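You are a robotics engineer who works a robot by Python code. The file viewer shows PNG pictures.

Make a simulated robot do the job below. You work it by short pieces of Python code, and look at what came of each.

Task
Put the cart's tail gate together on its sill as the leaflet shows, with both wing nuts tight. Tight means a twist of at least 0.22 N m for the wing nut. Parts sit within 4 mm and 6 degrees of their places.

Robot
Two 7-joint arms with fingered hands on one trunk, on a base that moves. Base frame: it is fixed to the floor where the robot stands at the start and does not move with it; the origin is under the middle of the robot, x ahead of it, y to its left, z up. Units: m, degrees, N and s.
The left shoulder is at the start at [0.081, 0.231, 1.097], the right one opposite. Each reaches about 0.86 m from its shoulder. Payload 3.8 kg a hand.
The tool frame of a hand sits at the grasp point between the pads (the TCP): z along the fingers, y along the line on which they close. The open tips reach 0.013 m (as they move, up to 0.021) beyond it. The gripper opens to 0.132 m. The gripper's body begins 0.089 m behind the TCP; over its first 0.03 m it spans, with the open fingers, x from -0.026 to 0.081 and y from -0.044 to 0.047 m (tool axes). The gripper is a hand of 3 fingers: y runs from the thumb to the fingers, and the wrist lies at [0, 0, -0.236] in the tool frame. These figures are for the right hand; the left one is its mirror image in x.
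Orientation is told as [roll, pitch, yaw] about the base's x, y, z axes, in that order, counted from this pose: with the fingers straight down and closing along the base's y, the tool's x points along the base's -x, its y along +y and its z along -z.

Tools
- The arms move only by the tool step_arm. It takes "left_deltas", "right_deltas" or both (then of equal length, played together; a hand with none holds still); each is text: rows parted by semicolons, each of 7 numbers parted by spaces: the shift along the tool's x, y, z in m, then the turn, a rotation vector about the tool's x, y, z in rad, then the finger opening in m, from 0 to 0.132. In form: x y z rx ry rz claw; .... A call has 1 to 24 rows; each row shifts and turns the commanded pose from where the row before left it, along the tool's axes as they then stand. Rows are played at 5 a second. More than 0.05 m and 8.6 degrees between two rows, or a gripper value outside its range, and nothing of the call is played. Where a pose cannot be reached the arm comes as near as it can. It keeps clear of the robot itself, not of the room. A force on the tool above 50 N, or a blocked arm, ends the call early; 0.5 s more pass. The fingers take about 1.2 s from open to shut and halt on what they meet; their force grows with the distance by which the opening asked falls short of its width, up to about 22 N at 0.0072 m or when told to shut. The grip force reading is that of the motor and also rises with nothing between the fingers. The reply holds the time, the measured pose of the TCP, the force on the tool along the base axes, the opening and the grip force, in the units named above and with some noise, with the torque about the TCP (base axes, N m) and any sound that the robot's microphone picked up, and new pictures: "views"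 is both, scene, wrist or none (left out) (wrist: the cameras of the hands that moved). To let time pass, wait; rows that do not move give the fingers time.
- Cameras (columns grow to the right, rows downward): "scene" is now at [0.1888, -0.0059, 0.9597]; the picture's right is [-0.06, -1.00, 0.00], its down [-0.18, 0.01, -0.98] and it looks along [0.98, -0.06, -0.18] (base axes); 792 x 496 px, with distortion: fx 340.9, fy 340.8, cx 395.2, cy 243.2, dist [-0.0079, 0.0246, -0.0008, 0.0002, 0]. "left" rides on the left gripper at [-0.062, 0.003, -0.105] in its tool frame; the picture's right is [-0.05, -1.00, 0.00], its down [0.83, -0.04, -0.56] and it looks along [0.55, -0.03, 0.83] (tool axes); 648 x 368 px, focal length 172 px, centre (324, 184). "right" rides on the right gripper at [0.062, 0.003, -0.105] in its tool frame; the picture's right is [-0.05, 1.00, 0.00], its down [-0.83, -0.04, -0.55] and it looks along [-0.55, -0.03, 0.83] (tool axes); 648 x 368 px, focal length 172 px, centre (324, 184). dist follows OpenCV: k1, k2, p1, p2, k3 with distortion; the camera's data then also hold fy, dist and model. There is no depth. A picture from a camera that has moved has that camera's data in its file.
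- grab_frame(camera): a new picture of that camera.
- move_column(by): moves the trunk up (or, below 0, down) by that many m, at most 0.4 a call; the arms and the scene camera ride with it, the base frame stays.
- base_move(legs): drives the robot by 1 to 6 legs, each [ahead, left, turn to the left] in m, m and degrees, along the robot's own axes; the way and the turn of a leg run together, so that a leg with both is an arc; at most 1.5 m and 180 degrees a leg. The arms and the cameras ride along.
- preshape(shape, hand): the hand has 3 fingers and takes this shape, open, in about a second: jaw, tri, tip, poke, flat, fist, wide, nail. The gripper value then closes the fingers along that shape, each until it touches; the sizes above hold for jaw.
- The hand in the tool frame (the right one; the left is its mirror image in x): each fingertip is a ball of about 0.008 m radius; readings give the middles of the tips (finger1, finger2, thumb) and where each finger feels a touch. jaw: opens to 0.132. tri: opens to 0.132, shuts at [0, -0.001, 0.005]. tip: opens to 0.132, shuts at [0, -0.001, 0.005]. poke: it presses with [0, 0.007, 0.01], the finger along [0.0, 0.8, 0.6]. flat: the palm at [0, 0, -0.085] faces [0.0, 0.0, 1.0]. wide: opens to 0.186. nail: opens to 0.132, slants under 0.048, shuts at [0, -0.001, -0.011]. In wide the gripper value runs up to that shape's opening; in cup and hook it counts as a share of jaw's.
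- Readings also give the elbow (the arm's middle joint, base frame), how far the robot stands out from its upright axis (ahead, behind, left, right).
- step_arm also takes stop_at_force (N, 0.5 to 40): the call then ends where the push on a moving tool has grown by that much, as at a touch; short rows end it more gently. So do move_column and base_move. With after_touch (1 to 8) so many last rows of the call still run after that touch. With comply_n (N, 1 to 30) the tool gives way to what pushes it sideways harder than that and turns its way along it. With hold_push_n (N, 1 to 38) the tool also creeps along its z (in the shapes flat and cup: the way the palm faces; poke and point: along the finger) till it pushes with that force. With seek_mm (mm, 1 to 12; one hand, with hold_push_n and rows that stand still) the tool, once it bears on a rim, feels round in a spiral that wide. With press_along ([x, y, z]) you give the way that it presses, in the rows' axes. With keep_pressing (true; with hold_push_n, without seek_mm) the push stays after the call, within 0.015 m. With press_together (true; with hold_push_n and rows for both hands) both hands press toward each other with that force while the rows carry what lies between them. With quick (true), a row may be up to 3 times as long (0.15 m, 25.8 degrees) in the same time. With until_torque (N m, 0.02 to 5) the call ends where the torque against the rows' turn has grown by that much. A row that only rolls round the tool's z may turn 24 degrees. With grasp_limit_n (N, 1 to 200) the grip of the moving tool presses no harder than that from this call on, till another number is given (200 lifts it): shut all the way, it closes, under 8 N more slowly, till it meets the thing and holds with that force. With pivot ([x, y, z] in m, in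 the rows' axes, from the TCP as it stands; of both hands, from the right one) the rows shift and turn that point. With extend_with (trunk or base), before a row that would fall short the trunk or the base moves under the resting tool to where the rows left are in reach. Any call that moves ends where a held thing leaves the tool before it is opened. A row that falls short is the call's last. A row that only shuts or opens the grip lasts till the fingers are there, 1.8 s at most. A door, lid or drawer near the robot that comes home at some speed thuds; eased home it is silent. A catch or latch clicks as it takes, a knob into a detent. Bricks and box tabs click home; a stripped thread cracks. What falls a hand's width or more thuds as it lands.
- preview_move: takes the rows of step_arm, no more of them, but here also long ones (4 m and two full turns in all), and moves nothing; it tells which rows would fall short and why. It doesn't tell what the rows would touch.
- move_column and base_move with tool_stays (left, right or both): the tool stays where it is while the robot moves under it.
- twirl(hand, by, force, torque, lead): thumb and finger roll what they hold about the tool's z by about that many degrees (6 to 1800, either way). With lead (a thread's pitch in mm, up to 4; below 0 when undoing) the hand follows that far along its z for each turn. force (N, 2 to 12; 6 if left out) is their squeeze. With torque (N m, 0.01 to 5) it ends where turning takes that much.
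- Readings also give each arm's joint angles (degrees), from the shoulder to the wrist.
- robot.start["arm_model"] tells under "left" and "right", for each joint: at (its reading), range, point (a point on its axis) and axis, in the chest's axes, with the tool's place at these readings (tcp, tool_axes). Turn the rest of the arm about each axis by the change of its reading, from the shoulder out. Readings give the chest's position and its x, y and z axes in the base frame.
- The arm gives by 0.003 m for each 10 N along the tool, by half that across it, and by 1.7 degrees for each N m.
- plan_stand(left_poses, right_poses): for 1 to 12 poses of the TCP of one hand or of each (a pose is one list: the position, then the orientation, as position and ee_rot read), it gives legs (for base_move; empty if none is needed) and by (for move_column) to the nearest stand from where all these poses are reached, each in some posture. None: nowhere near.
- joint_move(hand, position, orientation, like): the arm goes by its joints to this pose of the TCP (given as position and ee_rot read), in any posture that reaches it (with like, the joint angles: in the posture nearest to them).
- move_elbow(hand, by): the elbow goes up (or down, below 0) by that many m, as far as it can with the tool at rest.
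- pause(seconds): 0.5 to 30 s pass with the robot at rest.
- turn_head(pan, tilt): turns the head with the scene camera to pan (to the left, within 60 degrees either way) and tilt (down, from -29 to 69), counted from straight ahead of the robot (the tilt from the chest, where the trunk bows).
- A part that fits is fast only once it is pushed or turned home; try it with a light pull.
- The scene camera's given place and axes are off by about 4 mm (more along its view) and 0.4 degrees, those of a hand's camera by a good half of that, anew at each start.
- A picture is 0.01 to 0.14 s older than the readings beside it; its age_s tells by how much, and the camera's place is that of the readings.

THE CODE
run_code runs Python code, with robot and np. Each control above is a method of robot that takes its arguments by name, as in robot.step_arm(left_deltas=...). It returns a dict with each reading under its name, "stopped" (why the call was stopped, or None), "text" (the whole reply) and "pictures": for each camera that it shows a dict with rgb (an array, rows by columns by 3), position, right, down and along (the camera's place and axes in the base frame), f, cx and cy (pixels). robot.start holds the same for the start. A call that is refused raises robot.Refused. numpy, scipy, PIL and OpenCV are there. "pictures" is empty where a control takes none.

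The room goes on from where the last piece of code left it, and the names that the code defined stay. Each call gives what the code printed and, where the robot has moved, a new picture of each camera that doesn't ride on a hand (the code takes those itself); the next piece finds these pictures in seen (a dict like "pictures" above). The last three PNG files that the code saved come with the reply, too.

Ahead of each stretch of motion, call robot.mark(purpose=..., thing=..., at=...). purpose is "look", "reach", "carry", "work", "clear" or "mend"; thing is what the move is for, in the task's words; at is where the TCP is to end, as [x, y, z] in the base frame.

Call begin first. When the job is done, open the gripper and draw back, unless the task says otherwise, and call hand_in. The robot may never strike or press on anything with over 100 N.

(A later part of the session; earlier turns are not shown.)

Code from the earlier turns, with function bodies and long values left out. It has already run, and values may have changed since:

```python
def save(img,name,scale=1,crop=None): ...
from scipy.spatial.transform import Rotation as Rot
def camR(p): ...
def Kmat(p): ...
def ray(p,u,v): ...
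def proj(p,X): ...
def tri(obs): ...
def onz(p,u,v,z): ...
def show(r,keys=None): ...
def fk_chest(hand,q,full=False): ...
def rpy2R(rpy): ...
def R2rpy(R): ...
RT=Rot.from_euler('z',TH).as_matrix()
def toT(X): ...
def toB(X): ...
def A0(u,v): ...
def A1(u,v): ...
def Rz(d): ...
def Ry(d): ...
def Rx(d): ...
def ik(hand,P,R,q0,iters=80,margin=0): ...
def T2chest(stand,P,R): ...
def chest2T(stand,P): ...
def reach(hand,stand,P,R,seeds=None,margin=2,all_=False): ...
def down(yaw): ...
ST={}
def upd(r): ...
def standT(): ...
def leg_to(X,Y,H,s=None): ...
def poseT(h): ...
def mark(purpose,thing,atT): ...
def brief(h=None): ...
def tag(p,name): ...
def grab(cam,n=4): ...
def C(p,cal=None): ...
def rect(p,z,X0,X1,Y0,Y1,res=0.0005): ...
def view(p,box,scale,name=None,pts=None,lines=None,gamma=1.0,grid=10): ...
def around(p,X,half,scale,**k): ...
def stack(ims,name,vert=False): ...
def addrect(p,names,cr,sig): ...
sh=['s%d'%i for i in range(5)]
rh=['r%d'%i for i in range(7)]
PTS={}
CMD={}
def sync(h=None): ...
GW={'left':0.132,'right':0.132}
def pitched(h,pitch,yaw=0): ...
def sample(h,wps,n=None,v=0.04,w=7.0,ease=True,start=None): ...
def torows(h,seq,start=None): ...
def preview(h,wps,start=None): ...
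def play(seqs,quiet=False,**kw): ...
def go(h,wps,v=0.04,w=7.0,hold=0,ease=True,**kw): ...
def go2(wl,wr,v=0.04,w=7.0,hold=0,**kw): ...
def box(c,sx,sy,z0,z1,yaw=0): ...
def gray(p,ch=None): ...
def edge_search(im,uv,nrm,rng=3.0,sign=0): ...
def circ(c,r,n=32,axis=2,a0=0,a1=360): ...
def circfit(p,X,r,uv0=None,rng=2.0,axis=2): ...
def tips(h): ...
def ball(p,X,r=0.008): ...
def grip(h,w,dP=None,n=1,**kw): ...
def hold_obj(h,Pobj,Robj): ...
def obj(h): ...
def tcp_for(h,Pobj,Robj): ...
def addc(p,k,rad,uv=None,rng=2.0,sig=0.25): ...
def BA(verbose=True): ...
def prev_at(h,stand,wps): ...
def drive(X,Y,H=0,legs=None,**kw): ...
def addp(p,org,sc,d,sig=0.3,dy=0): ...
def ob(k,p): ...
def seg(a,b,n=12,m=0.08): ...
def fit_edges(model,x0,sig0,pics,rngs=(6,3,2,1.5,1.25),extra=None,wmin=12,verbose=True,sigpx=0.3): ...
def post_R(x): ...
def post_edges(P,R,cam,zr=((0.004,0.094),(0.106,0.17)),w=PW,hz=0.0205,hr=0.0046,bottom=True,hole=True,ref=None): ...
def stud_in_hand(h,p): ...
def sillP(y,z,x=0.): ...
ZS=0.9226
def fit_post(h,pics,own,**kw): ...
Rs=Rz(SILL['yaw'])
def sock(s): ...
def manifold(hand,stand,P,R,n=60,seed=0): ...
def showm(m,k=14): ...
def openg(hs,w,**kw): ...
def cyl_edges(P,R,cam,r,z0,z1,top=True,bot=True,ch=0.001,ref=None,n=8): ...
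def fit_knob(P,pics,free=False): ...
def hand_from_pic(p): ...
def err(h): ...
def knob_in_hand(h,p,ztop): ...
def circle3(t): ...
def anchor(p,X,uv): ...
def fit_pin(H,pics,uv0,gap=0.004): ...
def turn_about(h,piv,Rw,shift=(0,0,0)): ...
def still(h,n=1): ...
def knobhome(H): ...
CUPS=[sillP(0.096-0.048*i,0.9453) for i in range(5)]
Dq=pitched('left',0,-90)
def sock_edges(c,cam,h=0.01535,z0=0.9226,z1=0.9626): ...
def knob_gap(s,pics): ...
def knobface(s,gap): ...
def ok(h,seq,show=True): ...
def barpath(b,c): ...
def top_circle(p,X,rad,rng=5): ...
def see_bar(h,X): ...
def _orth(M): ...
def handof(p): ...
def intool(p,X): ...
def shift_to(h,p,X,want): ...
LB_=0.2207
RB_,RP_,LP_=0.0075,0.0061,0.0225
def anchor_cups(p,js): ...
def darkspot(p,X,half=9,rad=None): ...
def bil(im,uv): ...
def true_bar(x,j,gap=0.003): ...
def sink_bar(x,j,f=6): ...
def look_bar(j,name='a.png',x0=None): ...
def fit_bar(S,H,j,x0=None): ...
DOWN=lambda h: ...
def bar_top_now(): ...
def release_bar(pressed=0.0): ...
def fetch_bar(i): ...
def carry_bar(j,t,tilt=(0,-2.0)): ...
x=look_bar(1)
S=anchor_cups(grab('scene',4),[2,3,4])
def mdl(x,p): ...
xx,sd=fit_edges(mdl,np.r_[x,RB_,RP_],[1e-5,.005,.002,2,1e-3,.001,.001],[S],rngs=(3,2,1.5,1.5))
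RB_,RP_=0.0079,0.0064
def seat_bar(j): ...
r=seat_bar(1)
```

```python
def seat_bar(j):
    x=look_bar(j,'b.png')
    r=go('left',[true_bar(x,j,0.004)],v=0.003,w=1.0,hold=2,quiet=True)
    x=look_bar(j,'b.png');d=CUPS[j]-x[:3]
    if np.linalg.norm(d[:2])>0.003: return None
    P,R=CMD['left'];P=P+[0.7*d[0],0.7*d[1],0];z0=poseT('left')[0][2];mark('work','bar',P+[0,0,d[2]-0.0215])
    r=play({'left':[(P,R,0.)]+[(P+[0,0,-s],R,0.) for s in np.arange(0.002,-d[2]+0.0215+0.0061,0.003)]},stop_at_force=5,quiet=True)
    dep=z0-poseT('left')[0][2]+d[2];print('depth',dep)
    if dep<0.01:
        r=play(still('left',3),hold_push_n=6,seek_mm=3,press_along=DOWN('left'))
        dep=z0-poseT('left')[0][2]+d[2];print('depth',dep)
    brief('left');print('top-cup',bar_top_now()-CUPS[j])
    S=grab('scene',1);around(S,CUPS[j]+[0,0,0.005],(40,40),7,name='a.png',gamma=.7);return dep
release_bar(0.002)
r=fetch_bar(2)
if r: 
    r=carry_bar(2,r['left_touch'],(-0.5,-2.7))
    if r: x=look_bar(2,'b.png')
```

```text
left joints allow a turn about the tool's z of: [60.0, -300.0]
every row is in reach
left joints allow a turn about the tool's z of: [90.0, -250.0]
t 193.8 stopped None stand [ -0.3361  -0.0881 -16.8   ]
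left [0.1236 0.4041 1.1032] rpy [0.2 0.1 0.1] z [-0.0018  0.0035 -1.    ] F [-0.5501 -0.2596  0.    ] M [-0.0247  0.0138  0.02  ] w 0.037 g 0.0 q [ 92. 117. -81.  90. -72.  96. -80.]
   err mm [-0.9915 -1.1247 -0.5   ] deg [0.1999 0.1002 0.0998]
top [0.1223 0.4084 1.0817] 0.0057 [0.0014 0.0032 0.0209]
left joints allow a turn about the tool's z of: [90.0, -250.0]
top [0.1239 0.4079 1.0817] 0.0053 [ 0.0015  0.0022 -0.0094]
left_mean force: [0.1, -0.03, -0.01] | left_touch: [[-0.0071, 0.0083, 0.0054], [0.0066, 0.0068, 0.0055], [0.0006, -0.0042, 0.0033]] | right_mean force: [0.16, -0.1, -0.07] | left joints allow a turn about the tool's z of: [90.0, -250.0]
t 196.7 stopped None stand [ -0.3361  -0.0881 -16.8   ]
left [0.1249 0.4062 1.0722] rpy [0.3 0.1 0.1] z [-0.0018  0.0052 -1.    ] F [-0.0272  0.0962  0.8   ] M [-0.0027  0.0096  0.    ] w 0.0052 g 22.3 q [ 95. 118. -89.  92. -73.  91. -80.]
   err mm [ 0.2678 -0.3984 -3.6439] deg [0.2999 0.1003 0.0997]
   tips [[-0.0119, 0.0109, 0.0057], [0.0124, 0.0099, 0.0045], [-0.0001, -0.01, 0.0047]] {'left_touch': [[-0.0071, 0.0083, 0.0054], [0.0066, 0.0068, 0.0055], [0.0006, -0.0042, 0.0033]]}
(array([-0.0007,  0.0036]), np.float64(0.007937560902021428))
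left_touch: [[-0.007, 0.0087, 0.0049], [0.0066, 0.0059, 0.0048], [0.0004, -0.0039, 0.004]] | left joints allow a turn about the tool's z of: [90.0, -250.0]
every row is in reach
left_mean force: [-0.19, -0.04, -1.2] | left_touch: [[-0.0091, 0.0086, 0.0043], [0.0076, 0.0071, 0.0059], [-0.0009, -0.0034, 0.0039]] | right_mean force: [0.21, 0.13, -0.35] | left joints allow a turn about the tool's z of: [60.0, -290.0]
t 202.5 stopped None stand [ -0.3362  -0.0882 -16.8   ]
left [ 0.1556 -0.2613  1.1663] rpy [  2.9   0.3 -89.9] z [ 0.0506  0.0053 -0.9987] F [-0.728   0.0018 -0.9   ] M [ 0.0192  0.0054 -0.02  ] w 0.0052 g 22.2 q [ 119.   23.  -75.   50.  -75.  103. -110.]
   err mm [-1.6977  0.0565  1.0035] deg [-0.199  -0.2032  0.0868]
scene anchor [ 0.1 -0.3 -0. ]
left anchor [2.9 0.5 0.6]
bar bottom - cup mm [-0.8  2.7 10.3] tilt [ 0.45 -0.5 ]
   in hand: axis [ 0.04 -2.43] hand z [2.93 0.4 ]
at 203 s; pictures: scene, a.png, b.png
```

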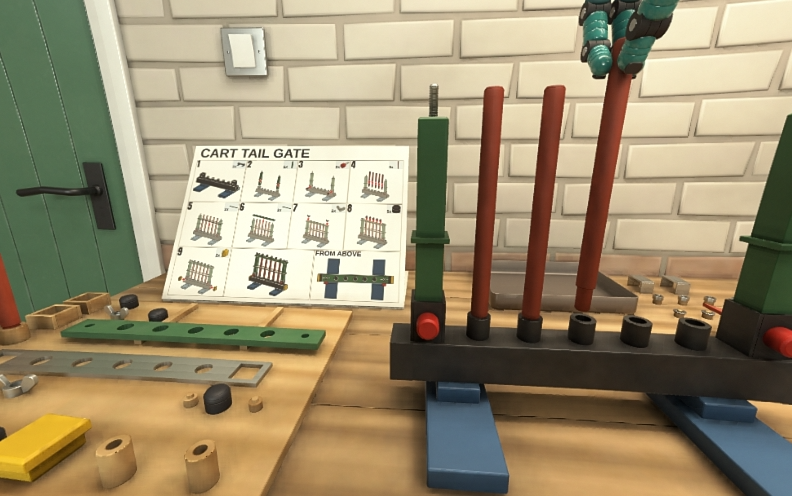

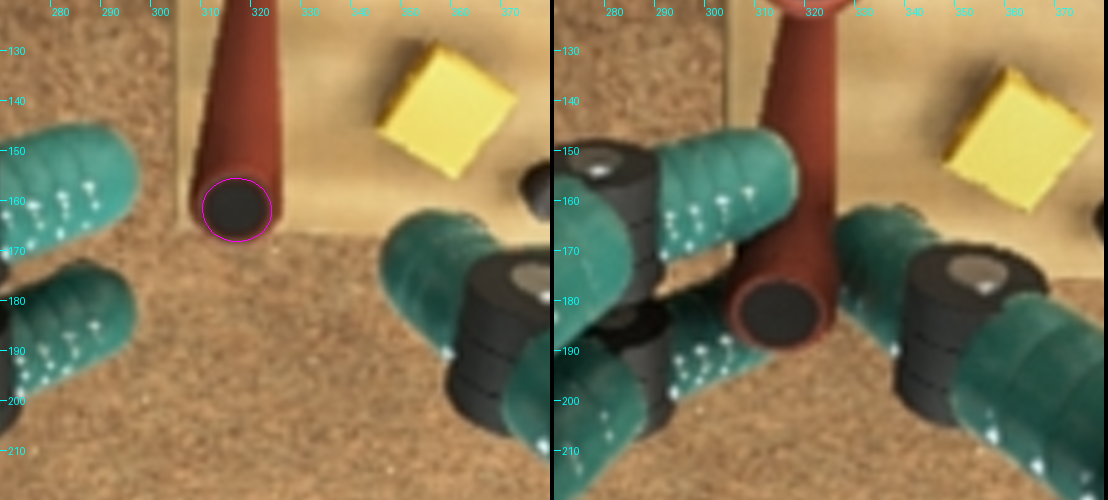

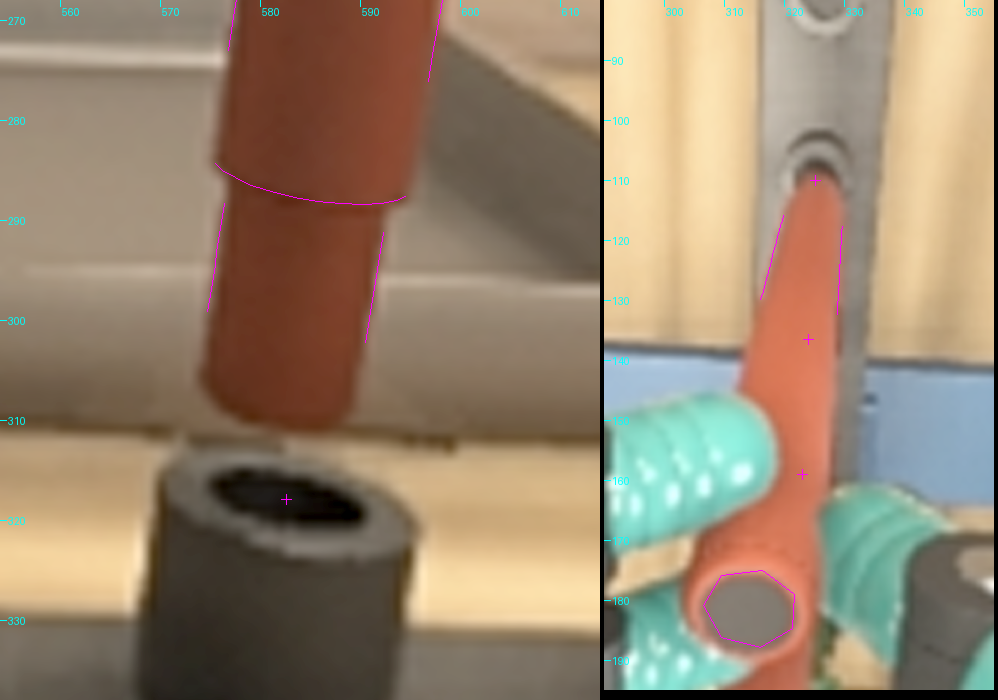

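```python
_ac=anchor_cups
def anchor_cups(p,js):
    if p['name']=='scene': return _ac(p,js)
    yc=0.096-0.048*(js[0]-1) if len(js) else -0.096
    def mdl(x,p):
        return [seg(sillP(yc-0.05,ZS,x[0]+s*x[1]),sillP(yc+0.01,ZS,x[0]+s*x[1]),30,0) for s in(-1,1)]
    x,_=fit_edges(mdl,[0,0.02],[.002,.001],[p],rngs=(4,3,2,1.5),wmin=8,verbose=False)
    q=dict(p);q['position']=np.array(p['position'])-RT@(Rs@[x[0],0,0]);print('hand anchor',(x*1000).round(1));return q
def look_bar(j,name='a.png',x0=None):
    S=anchor_cups(grab('scene',2),[k for k in range(j,5)][:3]);H=anchor_cups(grab('left',2),[j+1])
    x,mdl=fit_bar(S,H,j,x0)
    stack([around(S,CUPS[j]+[0,0,0.015],(30,35),10,pts=CUPS,lines=mdl(x,S),gamma=.7),view(H,(290,80,355,195),6,pts=CUPS,lines=mdl(x,H),gamma=.7)],name);return x
dep=seat_bar(2)
```

```text
scene anchor [ 0.2 -0.3 -0. ]
hand anchor [ 3.  20.3]
bar bottom - cup mm [-0.8  2.7 10.4] tilt [ 0.41 -0.59]
left_mean force: [-0.07, -0.01, -1.41] | left_touch: [[-0.0085, 0.008, 0.0048], [0.0066, 0.0066, 0.005], [-0.0013, -0.0035, 0.0047]] | right_mean force: [-0.02, 0.0, -0.28] | left joints allow a turn about the tool's z of: [60.0, -290.0]
scene anchor [ 0.3 -0.3 -0.1]
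hand anchor [ 1.3 20.4]
bar bottom - cup mm [0.8 0.4 4.5] tilt [0.35 0.47]
left_touch: [[-0.0081, 0.0075, 0.0052], [0.0065, 0.0074, 0.0047], [-0.0019, -0.0045, 0.0037]] | left joints allow a turn about the tool's z of: [60.0, -290.0] | stopped in row 12 (left hand): the force on the tool changed by as much as was asked; the commanded pose now lies on the row's line, as far along as the tool got
depth 0.01927514440054534
t 206.7 stopped stopped in row 12 (left hand): the force on the tool changed by as much as was asked; the commanded pose now lies on the row's line, as far along as the tool got stand [ -0.3361  -0.0881 -16.8   ]
left [ 0.1581 -0.2628  1.1373] rpy [  2.4  -0.2 -90. ] z [ 0.0419 -0.0035 -0.9991] F [0.4811 0.1361 1.4   ] M [ 0.0163 -0.0577  0.03  ] w 0.0056 g 21.5 q [ 116.   24.  -76.   53.  -76.  100. -108.]
top-cup [0.0017 0.002  0.1988]
at 207 s; pictures: scene, b.png, a.png
```

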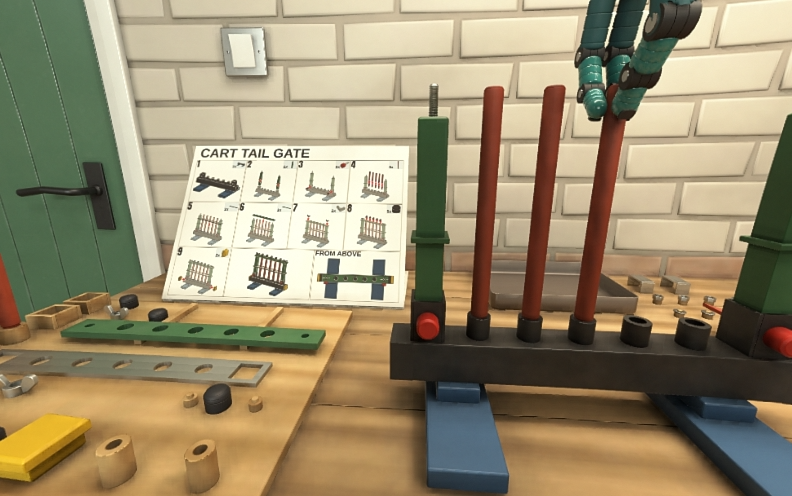

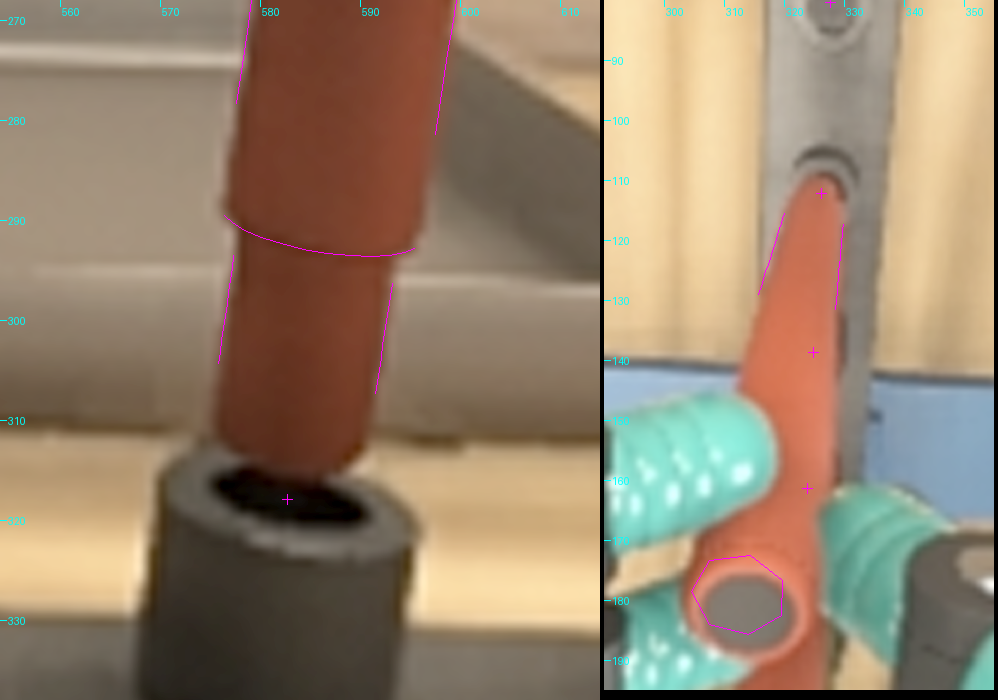

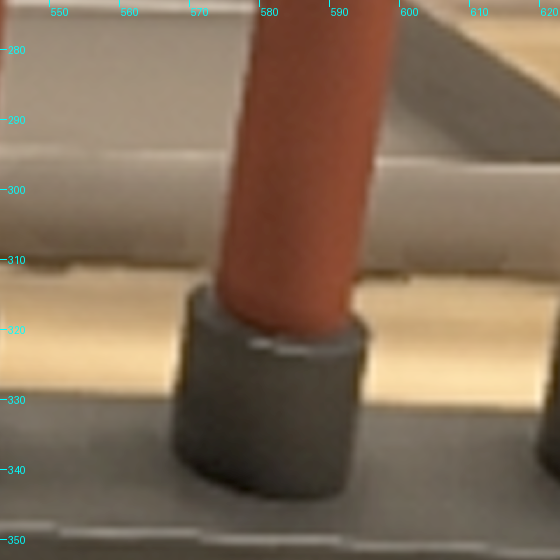

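```python
def bar_end(j,t,tilt):
    cxy,_=circle3(t); top=np.array([cxy[0],cxy[1]+0.001,-0.0085])
    a=np.array([np.radians(tilt[0]),np.radians(tilt[1]),1.]);a/=np.linalg.norm(a)
    v=np.cross(Dq@a,[0,0,-1]);Re=Rot.from_rotvec(v).as_matrix()@Dq
    return CUPS[j]+[0,0,0.007+LB_]-Re@top,Re
release_bar(0.0)
r=fetch_bar(3)
if r:
    sync('left');P=CMD['left'][0];end,Re=bar_end(3,r['left_touch'],(-0.4,-2.6));mark('carry','bar',end)
    r=go('left',[(P+[0,0,0.032],)],v=0.012,quiet=True)
    r=go('left',[((0.14,0.31,1.15),pitched('left',0,-15)),((0.06,0.10,1.184),pitched('left',0,-45))],v=0.036)
    r=drive(-0.305,-0.145,-25);brief('left')
    seq=sample('left',[((0.095,-0.11,1.184),pitched('left',0,-70)),((0.105,end[1]+0.02,1.182),Re),(end+[-0.012,0,0.012],Re),(end,Re)],v=0.036)
    if ok('left',seq):
        r=play({'left':seq+seq[-1:]*2});x=look_bar(3,'b.png')
```

```text
left_mean force: [-0.04, 0.18, 0.4] | right_mean force: [-0.2, -0.04, -0.03] | left joints allow a turn about the tool's z of: [60.0, -290.0]
every row is in reach
left joints allow a turn about the tool's z of: [90.0, -250.0]
t 212.4 stopped None stand [ -0.3361  -0.0881 -16.8   ]
left [0.1742 0.4048 1.1031] rpy [0.1 0.2 0. ] z [-0.0035  0.0017 -1.    ] F [-0.7552  0.0981  0.6   ] M [-0.022   0.0042  0.02  ] w 0.0368 g 0.1 q [ 94. 108. -83.  78. -74.  97. -82.]
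   err mm [ 4.6243  0.625  -0.6   ] deg [ 0.1     0.2    -0.0002]
top [0.1677 0.4076 1.0817] 0.0057 [0.0055 0.0036 0.0215]
left joints allow a turn about the tool's z of: [90.0, -250.0]
top [0.1676 0.407  1.0817] 0.0058 [-0.0003  0.0026 -0.0072]
left_mean force: [0.46, 0.22, 0.21] | left_touch: [[-0.0083, 0.0101, 0.004], [0.0064, 0.0038, 0.0], [-0.0007, -0.0039, 0.0029]] | right_mean force: [0.14, 0.25, -0.12] | left joints allow a turn about the tool's z of: [90.0, -250.0]
t 215.6 stopped None stand [ -0.3361  -0.0881 -16.8   ]
left [0.1698 0.4066 1.0747] rpy [0.2 0.2 0. ] z [-0.0035  0.0035 -1.    ] F [ 0.1887 -1.4016  0.4   ] M [ 0.0178 -0.0261  0.    ] w 0.006 g 16.6 q [ 91. 110. -85.  81. -73.  92. -82.]
   err mm [ 2.5919  0.1547 -0.4916] deg [ 0.2     0.2    -0.0003]
   tips [[-0.0118, 0.0137, 0.005], [0.0118, 0.0007, 0.002], [-0.0001, -0.0097, 0.0035]] {'left_touch': [[-0.0083, 0.0101, 0.004], [0.0064, 0.0038, 0.0], [-0.0007, -0.0039, 0.0029]]}
(array([-0.002 ,  0.0044]), np.float64(0.008448528182576426))
left_touch: [[-0.0074, 0.0099, 0.0045], [0.0062, 0.002, 0.0001], [-0.0011, -0.0031, 0.0025]] | left joints allow a turn about the tool's z of: [90.0, -250.0]
left_touch: [[-0.0081, 0.0103, 0.0059], [0.005, 0.0025, 0.0007], [-0.0007, -0.0031, 0.0027]] | left joints allow a turn about the tool's z of: [110.0, -240.0]
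t 219.2 stopped None stand [ -0.3361  -0.0881 -16.8   ]
left [0.0578 0.0993 1.1853] rpy [ -0.3   0.  -45. ] z [-0.0037 -0.0037 -1.    ] F [ 0.4393 -0.0835 -2.    ] M [-0.0207 -0.037   0.    ] w 0.004 g 22.0 q [111.  92. -70. 116. -58. 105. -64.]
   err mm [-2.2488 -0.7247  1.3   ] deg [-0.2121  0.2121  0.    ]
stand [ -0.305   -0.1439 -25.    ] stopped None
t 220.8 stopped None stand [ -0.305   -0.1439 -25.    ]
left [ 0.113  -0.0154  1.1846] rpy [  0.    0.  -53.1] z [ 0.  0. -1.] F [-0.8787  0.1671 -1.6   ] M [-0.0577 -0.0163  0.    ] w 0.0036 g 21.8 q [111.  92. -70. 116. -58. 105. -64.]
every row is in reach
left_mean force: [0.14, -0.04, -1.41] | left_touch: [[-0.0087, 0.0112, 0.0046], [0.005, 0.0039, 0.0005], [-0.0004, -0.002, 0.0031]] | right_mean force: [-0.08, -0.07, -0.09] | left joints allow a turn about the tool's z of: [80.0, -290.0]
t 224.1 stopped None stand [ -0.305   -0.1441 -25.    ]
left [ 0.1562 -0.3071  1.1667] rpy [  3.    0.4 -90.1] z [ 0.0523  0.0069 -0.9986] F [ 0.2324 -0.4539 -0.6   ] M [-0.0096 -0.0027  0.    ] w 0.0043 g 21.9 q [114.  39. -73.  74. -74. 102. -94.]
   err mm [-0.7964  0.9452  2.4237] deg [ 0.0002 -0.4027 -0.1119]
scene anchor [ 0.7 -0.2 -0.3]
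hand anchor [ 2.1 20.4]
bar bottom - cup mm [-5.6  7.1  7.3] tilt [1.89 1.44]
at 224 s; pictures: scene, a.png, b.png
```

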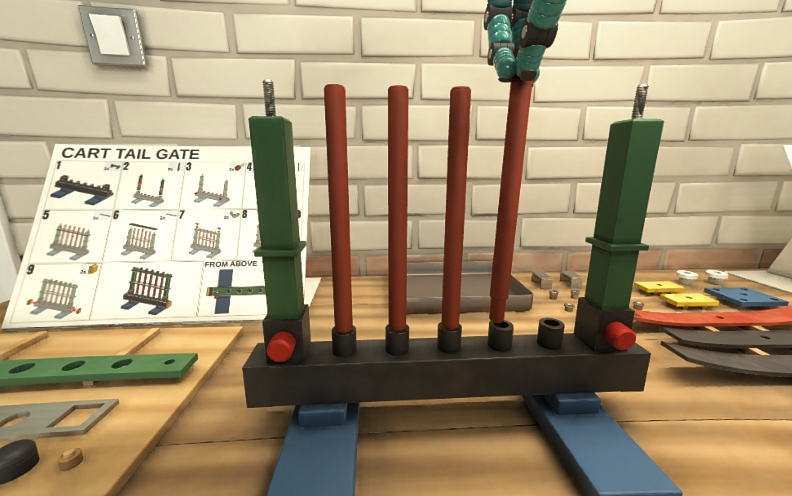

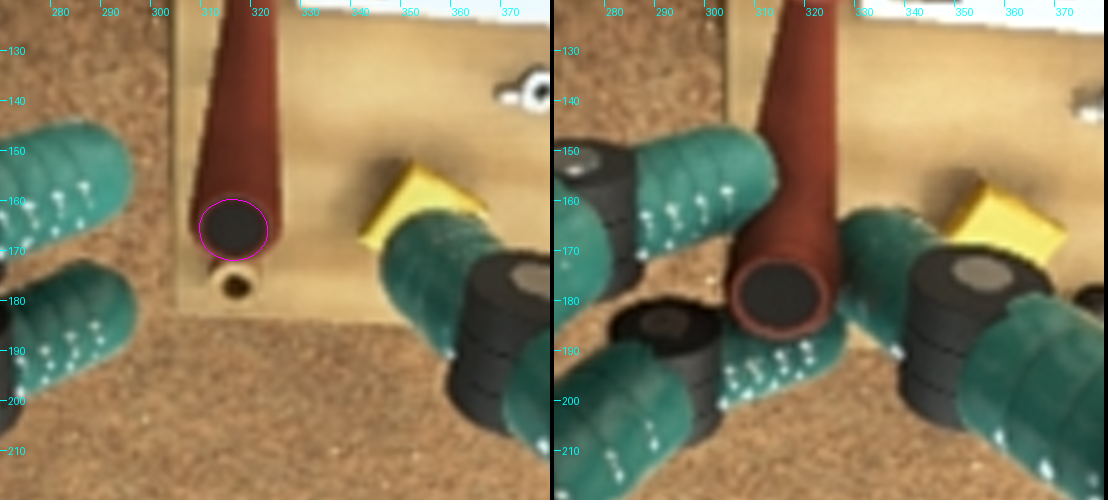

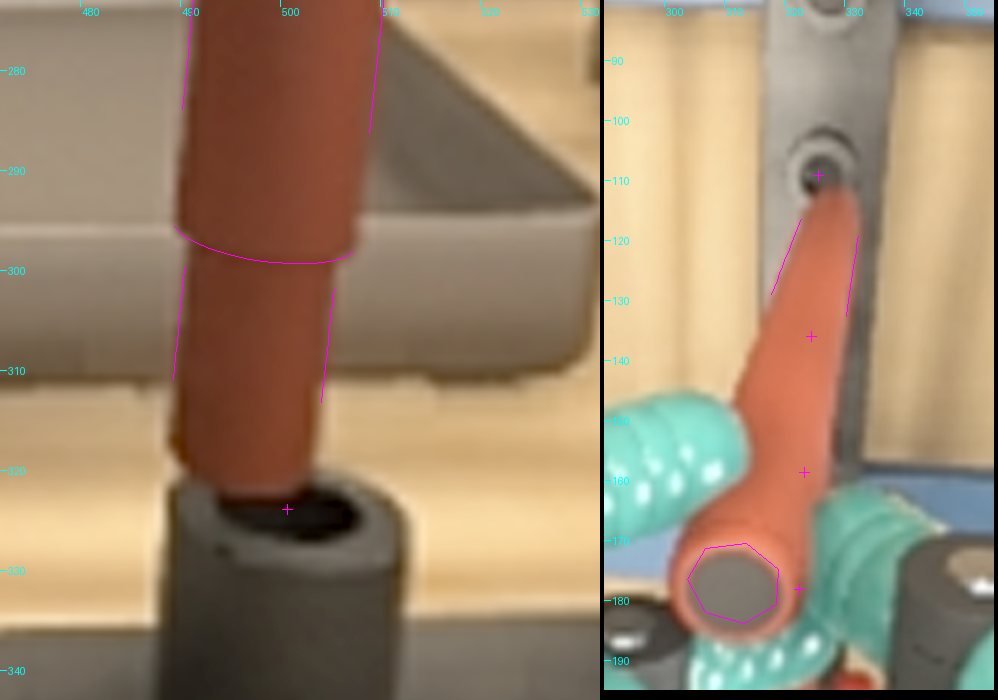

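```python
dep=seat_bar(3)
```

```text
scene anchor [ 0.7 -0.2 -0.3]
hand anchor [ 2.1 20.4]
bar bottom - cup mm [-5.5  7.1  7.3] tilt [1.89 1.43]
left_mean force: [0.19, 0.45, -1.56] | left_touch: [[-0.0088, 0.0114, 0.0055], [0.0045, 0.004, 0.0008], [-0.0011, -0.0021, 0.0034]] | right_mean force: [0.1, -0.14, 0.33] | left joints allow a turn about the tool's z of: [80.0, -290.0]
scene anchor [ 0.8 -0.4 -0.3]
hand anchor [ 0.6 20.4]
bar bottom - cup mm [0.4 0.9 3. ] tilt [0.21 0.01]
left_touch: [[-0.0086, 0.0105, 0.0046], [0.0066, 0.0045, 0.0007], [-0.0008, -0.0024, 0.0029]] | left joints allow a turn about the tool's z of: [80.0, -290.0] | stopped in row 11 (left hand): the force on the tool changed by as much as was asked; the commanded pose now lies on the row's line, as far along as the tool got
depth 0.017700602123535303
t 228.2 stopped stopped in row 11 (left hand): the force on the tool changed by as much as was asked; the commanded pose now lies on the row's line, as far along as the tool got stand [ -0.305   -0.1441 -25.    ]
left [ 0.1566 -0.308   1.1392] rpy [  4.2  -1.5 -89.9] z [ 0.0733 -0.026  -0.997 ] F [ 0.4938 -0.276  -0.5   ] M [ 0.0234  0.0274 -0.02  ] w 0.0043 g 22.0 q [111.  41. -73.  80. -76.  98. -91.]
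top-cup [0.0005 0.0019 0.2015]
at 228 s; pictures: scene, b.png, a.png
```

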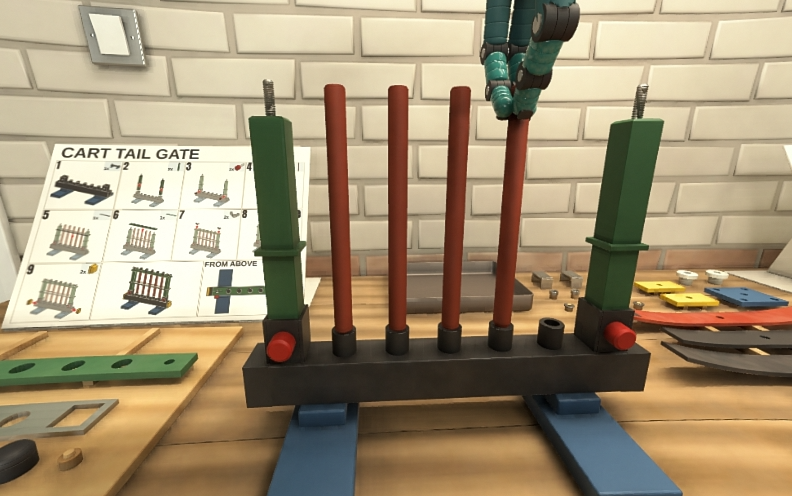

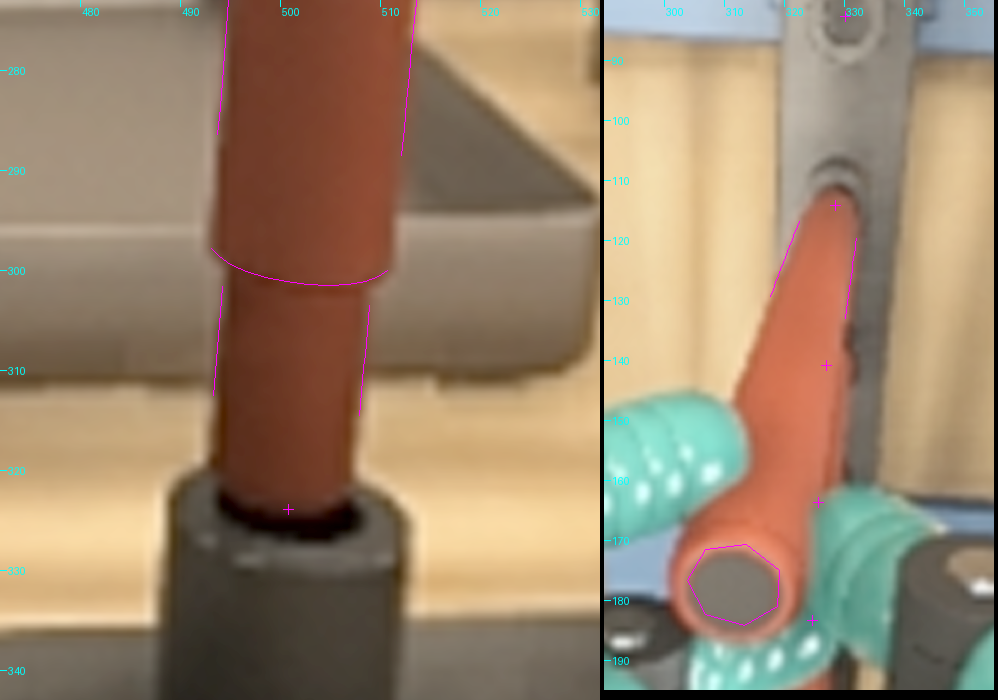

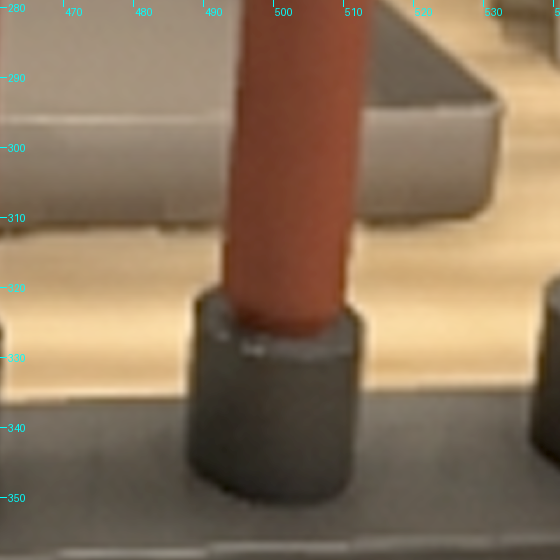

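```python
release_bar(0.0)
r=fetch_bar(4)
if r:
    r=carry_bar(4,r['left_touch'],(0,-2.9))
    if r: x=look_bar(4,'b.png')
```

```text
left_mean force: [-0.2, 0.04, -0.35] | right_mean force: [-0.06, -0.09, -0.06] | left joints allow a turn about the tool's z of: [80.0, -270.0]
every row is in reach
left joints allow a turn about the tool's z of: [70.0, -260.0]
t 235.9 stopped None stand [ -0.305   -0.1441 -25.    ]
left [0.2182 0.4027 1.1046] rpy [-0.4  0.  -0. ] z [ 0.    -0.007 -1.   ] F [0.0018 0.728  0.1   ] M [ 0.022  -0.0042  0.    ] w 0.0359 g 0.1 q [ 85. 118. -82.  67. -71.  96. -96.]
   err mm [ 2.7738 -0.9655  0.9   ] deg [-0.4 -0.  -0. ]
top [0.2143 0.4061 1.0817] 0.0053 [0.003  0.0045 0.0223]
left joints allow a turn about the tool's z of: [70.0, -270.0]
top [0.2138 0.4072 1.0817] 0.0055 [ 0.0026  0.0028 -0.0084]
left_mean force: [0.38, -0.42, 0.25] | left_touch: [[-0.0067, 0.0067, 0.0046], [0.0064, 0.0056, 0.0065], [-0.0008, -0.0068, 0.0042]] | right_mean force: [0.03, -0.2, 0.19] | left joints allow a turn about the tool's z of: [70.0, -270.0]
t 238.9 stopped None stand [ -0.305   -0.1441 -25.    ]
left [0.2156 0.406  1.0752] rpy [-0.4  0.  -0. ] z [ 0.    -0.007 -1.   ] F [-0.8951 -0.8768  0.3   ] M [ 0.0192  0.0054 -0.01  ] w 0.0069 g 15.8 q [ 89. 119. -92.  70. -70.  91. -96.]
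   err mm [ 2.8527 -0.6968  0.8163] deg [-0.4 -0.  -0. ]
   tips [[-0.0115, 0.0118, 0.0056], [0.0124, 0.0095, 0.005], [-0.0006, -0.0137, 0.0033]] {'left_touch': [[-0.0067, 0.0067, 0.0046], [0.0064, 0.0056, 0.0065], [-0.0008, -0.0068, 0.0042]]}
(array([-0.0006,  0.0013]), np.float64(0.008150811092809985))
left_touch: [[-0.0061, 0.0085, 0.0039], [0.0073, 0.0065, 0.0033], [-0.0008, -0.0055, 0.0033]] | left joints allow a turn about the tool's z of: [70.0, -270.0]
every row is in reach
left_touch: [[-0.0086, 0.0087, 0.0041], [0.0064, 0.005, 0.0042], [-0.0011, -0.0033, 0.0032]] | left joints allow a turn about the tool's z of: [110.0, -240.0]
left_mean force: [0.11, -0.08, -1.54] | left_touch: [[-0.0079, 0.0081, 0.0048], [0.006, 0.0048, 0.0047], [-0.0016, -0.0036, 0.0036]] | right_mean force: [-0.39, 0.26, -0.1] | left joints allow a turn about the tool's z of: [70.0, -290.0]
t 246.7 stopped None stand [ -0.305   -0.1441 -25.    ]
left [ 0.1604 -0.3578  1.1586] rpy [  3.   -0.1 -90.1] z [ 0.0523 -0.0018 -0.9986] F [ 0.8533  0.6572 -1.2   ] M [-0.0165 -0.0151  0.02  ] w 0.0065 g 22.2 q [115.  29. -72.  60. -77. 103. -98.]
   err mm [-0.1615 -0.3056 -6.791 ] deg [-0.1001 -0.1036 -0.0999]
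scene anchor [ 0.7 -0.2 -0.4]
hand anchor [ 1.1 19.4]
bar bottom - cup mm [-1.8 -0.4  1. ] tilt [0.39 0.47]
at 247 s; pictures: scene, a.png, b.png
```

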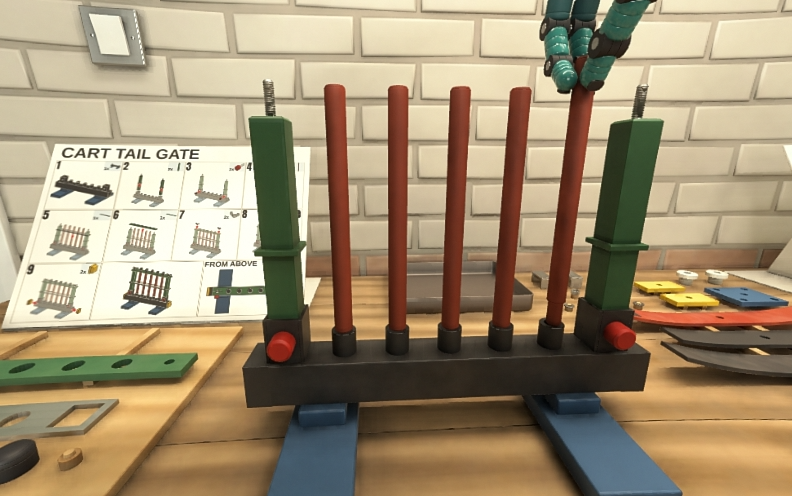

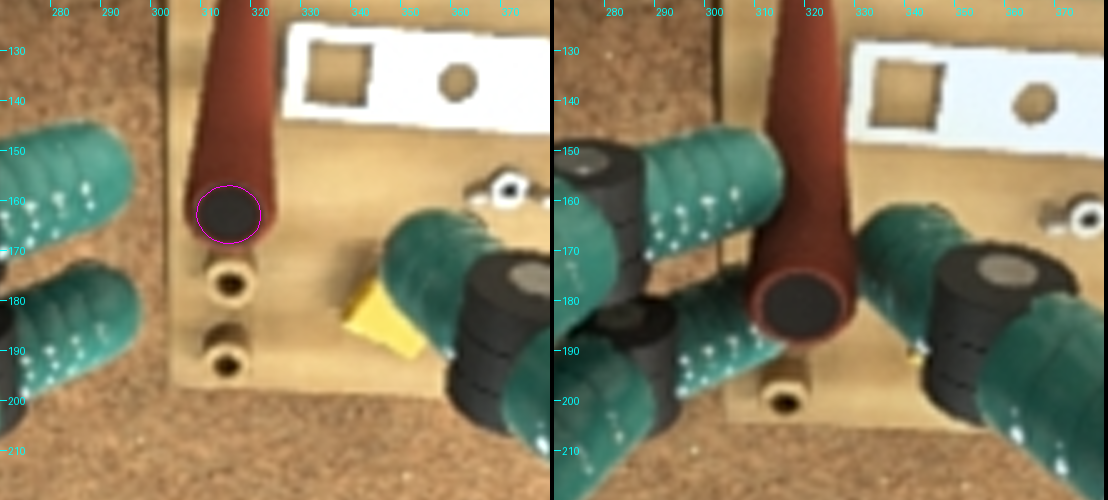

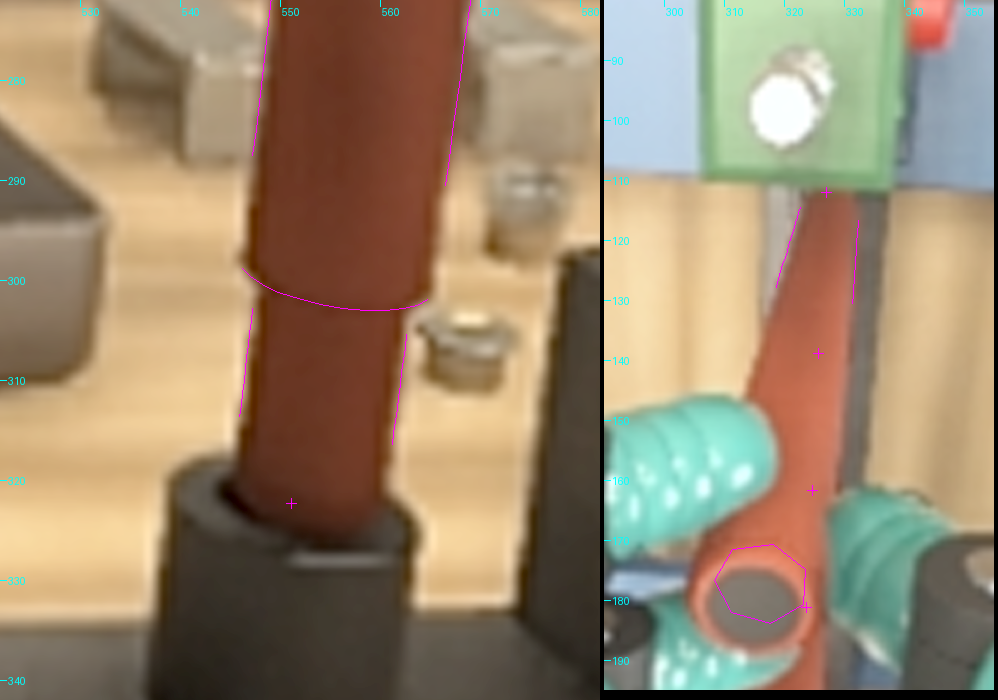

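```python
_ac2=anchor_cups
def anchor_cups(p,js):
    if p['name']=='scene' or js[0]!=5: return _ac2(p,js)
    mdl=lambda x,p:[seg(sillP(-0.092,ZS,x[0]+s*0.0203),sillP(-0.06,ZS,x[0]+s*0.0203),30,0) for s in(-1,1)]
    x,_=fit_edges(mdl,[0],[.002],[p],rngs=(4,3,2,1.5),wmin=8,verbose=False)
    q=dict(p);q['position']=np.array(p['position'])-RT@(Rs@[x[0],0,0]);print('hand anchor',(x*1000).round(1));return q
dep=seat_bar(4)
```

```text
scene anchor [ 0.8 -0.2 -0.4]
hand anchor [2.5]
bar bottom - cup mm [-3.2  0.4  1.5] tilt [0.43 0.51]
left_mean force: [0.24, 0.24, -1.28] | left_touch: [[-0.0079, 0.0082, 0.0052], [0.0056, 0.0048, 0.0043], [-0.0012, -0.0052, 0.0026]] | right_mean force: [-0.11, -0.18, -0.06] | left joints allow a turn about the tool's z of: [70.0, -290.0]
scene anchor [ 0.7 -0.2 -0.3]
hand anchor [-0.1]
bar bottom - cup mm [-0.1  0.9  3.6] tilt [ 0.25 -0.38]
left_touch: [[-0.0077, 0.0076, 0.0053], [0.0061, 0.0051, 0.0039], [-0.0011, -0.0045, 0.0032]] | left joints allow a turn about the tool's z of: [70.0, -290.0] | stopped in row 11 (left hand): the force on the tool changed by as much as was asked; the commanded pose now lies on the row's line, as far along as the tool got
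depth 0.020426864384032628
t 250.6 stopped stopped in row 11 (left hand): the force on the tool changed by as much as was asked; the commanded pose now lies on the row's line, as far along as the tool got stand [ -0.305   -0.1441 -25.    ]
left [ 0.1585 -0.36    1.1384] rpy [  3.4   0.  -90.1] z [ 0.0593 -0.0001 -0.9982] F [-0.5919 -0.4793 -2.3   ] M [-0.0536  0.0056  0.02  ] w 0.0071 g 22.3 q [113.  30. -73.  64. -78. 100. -96.]
top-cup [0.0002 0.0023 0.2012]
at 251 s; pictures: scene, b.png, a.png
```

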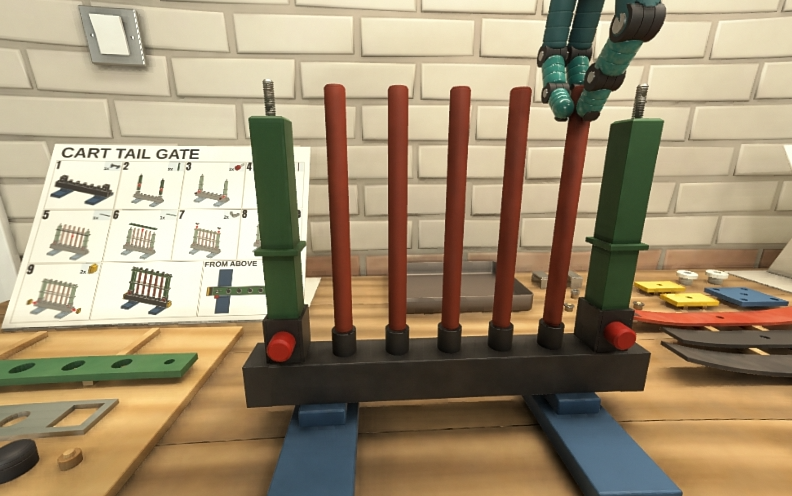

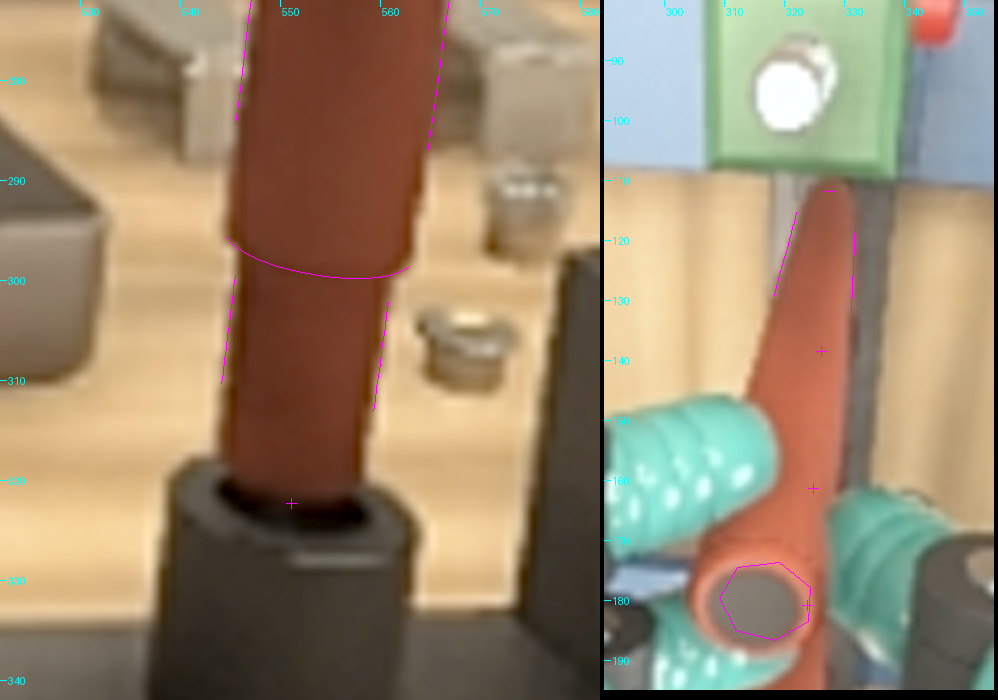

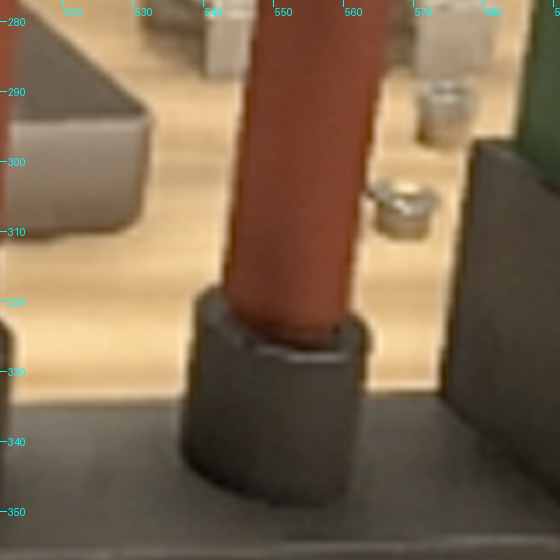

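```python
release_bar(0.0)
P,R=CMD['left'];STRIP=PTS['s2'].copy();print(STRIP,PTS['r3'])
Ds=pitched('left',0,90-0.8)
mark('reach','strip',STRIP+[0,0,0.004])
wps=[(P+[0,0,0.038],R,0.04),((0.14,-0.15,1.19),pitched('left',0,-25),0.06),((0.14,0.05,1.13),pitched('left',0,40),0.09),(STRIP+[0,-0.01,0.10],Ds,0.12),(STRIP+[0,0,0.065],Ds,0.132)]
seq=sample('left',wps,v=0.038,w=8)
if ok('left',seq):
    r=play({'left':seq})
    r=upd(robot.preshape(shape='nail',hand='left'));GW['left']=0.132;brief('left');print(ST['left_fingertips'])
    sync('left')
    r=go('left',[(STRIP+[0,0,0.035],Ds,0.047)],v=0.012,hold=2);print(ST['left_fingertips'])
    LS=grab('left',2);SS=grab('scene',1)
    view(LS,(200,0,450,330),4,'a.png',lines=[ball(LS,x) for x in tips('left')],pts=[PTS[k] for k in sh+rh])
```

```text
left_mean force: [-0.03, 0.31, -0.31] | right_mean force: [0.03, -0.06, 0.12] | left joints allow a turn about the tool's z of: [70.0, -290.0]
[0.1691 0.2231 0.864 ] [0.2293 0.178  0.8752]
every row is in reach
left joints allow a turn about the tool's z of: [170.0, -180.0]
left joints allow a turn about the tool's z of: [200.0, -140.0]
t 259.3 stopped None stand [ -0.305   -0.1441 -25.    ]
left [0.1723 0.2258 0.9311] rpy [-0.2  0.3 89.1] z [ 0.0034 -0.0053 -1.    ] F [ 0.4248 -0.3994  0.2   ] M [ 0.0096  0.0027 -0.03  ] w 0.1318 g 0.1 q [  88.  118. -105.  112.  -79.   65.   32.]
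   err mm [3.2427 2.655  2.0953] deg [-0.3029 -0.1955 -0.0995]
t 260.2 stopped None stand [ -0.305   -0.1441 -25.    ]
left [0.1723 0.2259 0.9312] rpy [-0.2  0.3 89.1] z [ 0.0034 -0.0053 -1.    ] F [ 0.4666 -0.1798 -0.4   ] M [-0.0027  0.0096 -0.01  ] w 0.1318 g 0.0 q [  88.  118. -105.  112.  -79.   65.   32.]
[[-0.0116, 0.0737, 0.0066], [0.0118, 0.0746, 0.0051], [0.0, -0.0749, 0.0039]]
left_mean force: [-0.13, -0.3, -0.34] | right_mean force: [0.18, 0.04, 0.2] | left joints allow a turn about the tool's z of: [200.0, -130.0]
t 261.7 stopped None stand [ -0.305   -0.1441 -25.    ]
left [0.1663 0.2214 0.9003] rpy [ 0.  -0.1 89.1] z [ 0.      0.0017 -1.    ] F [-0.2215 -0.6862  0.1   ] M [-0.0096 -0.0027  0.02  ] w 0.0578 g 0.1 q [  85.  115. -108.  113.  -82.   59.   34.]
   err mm [-2.8121 -1.6566  1.2953] deg [ 0.1    -0.0015 -0.1   ]
[[-0.012, 0.033, -0.0093], [0.0121, 0.0334, -0.009], [0.0012, -0.042, -0.0002]]
at 262 s; pictures: scene, a.png
```

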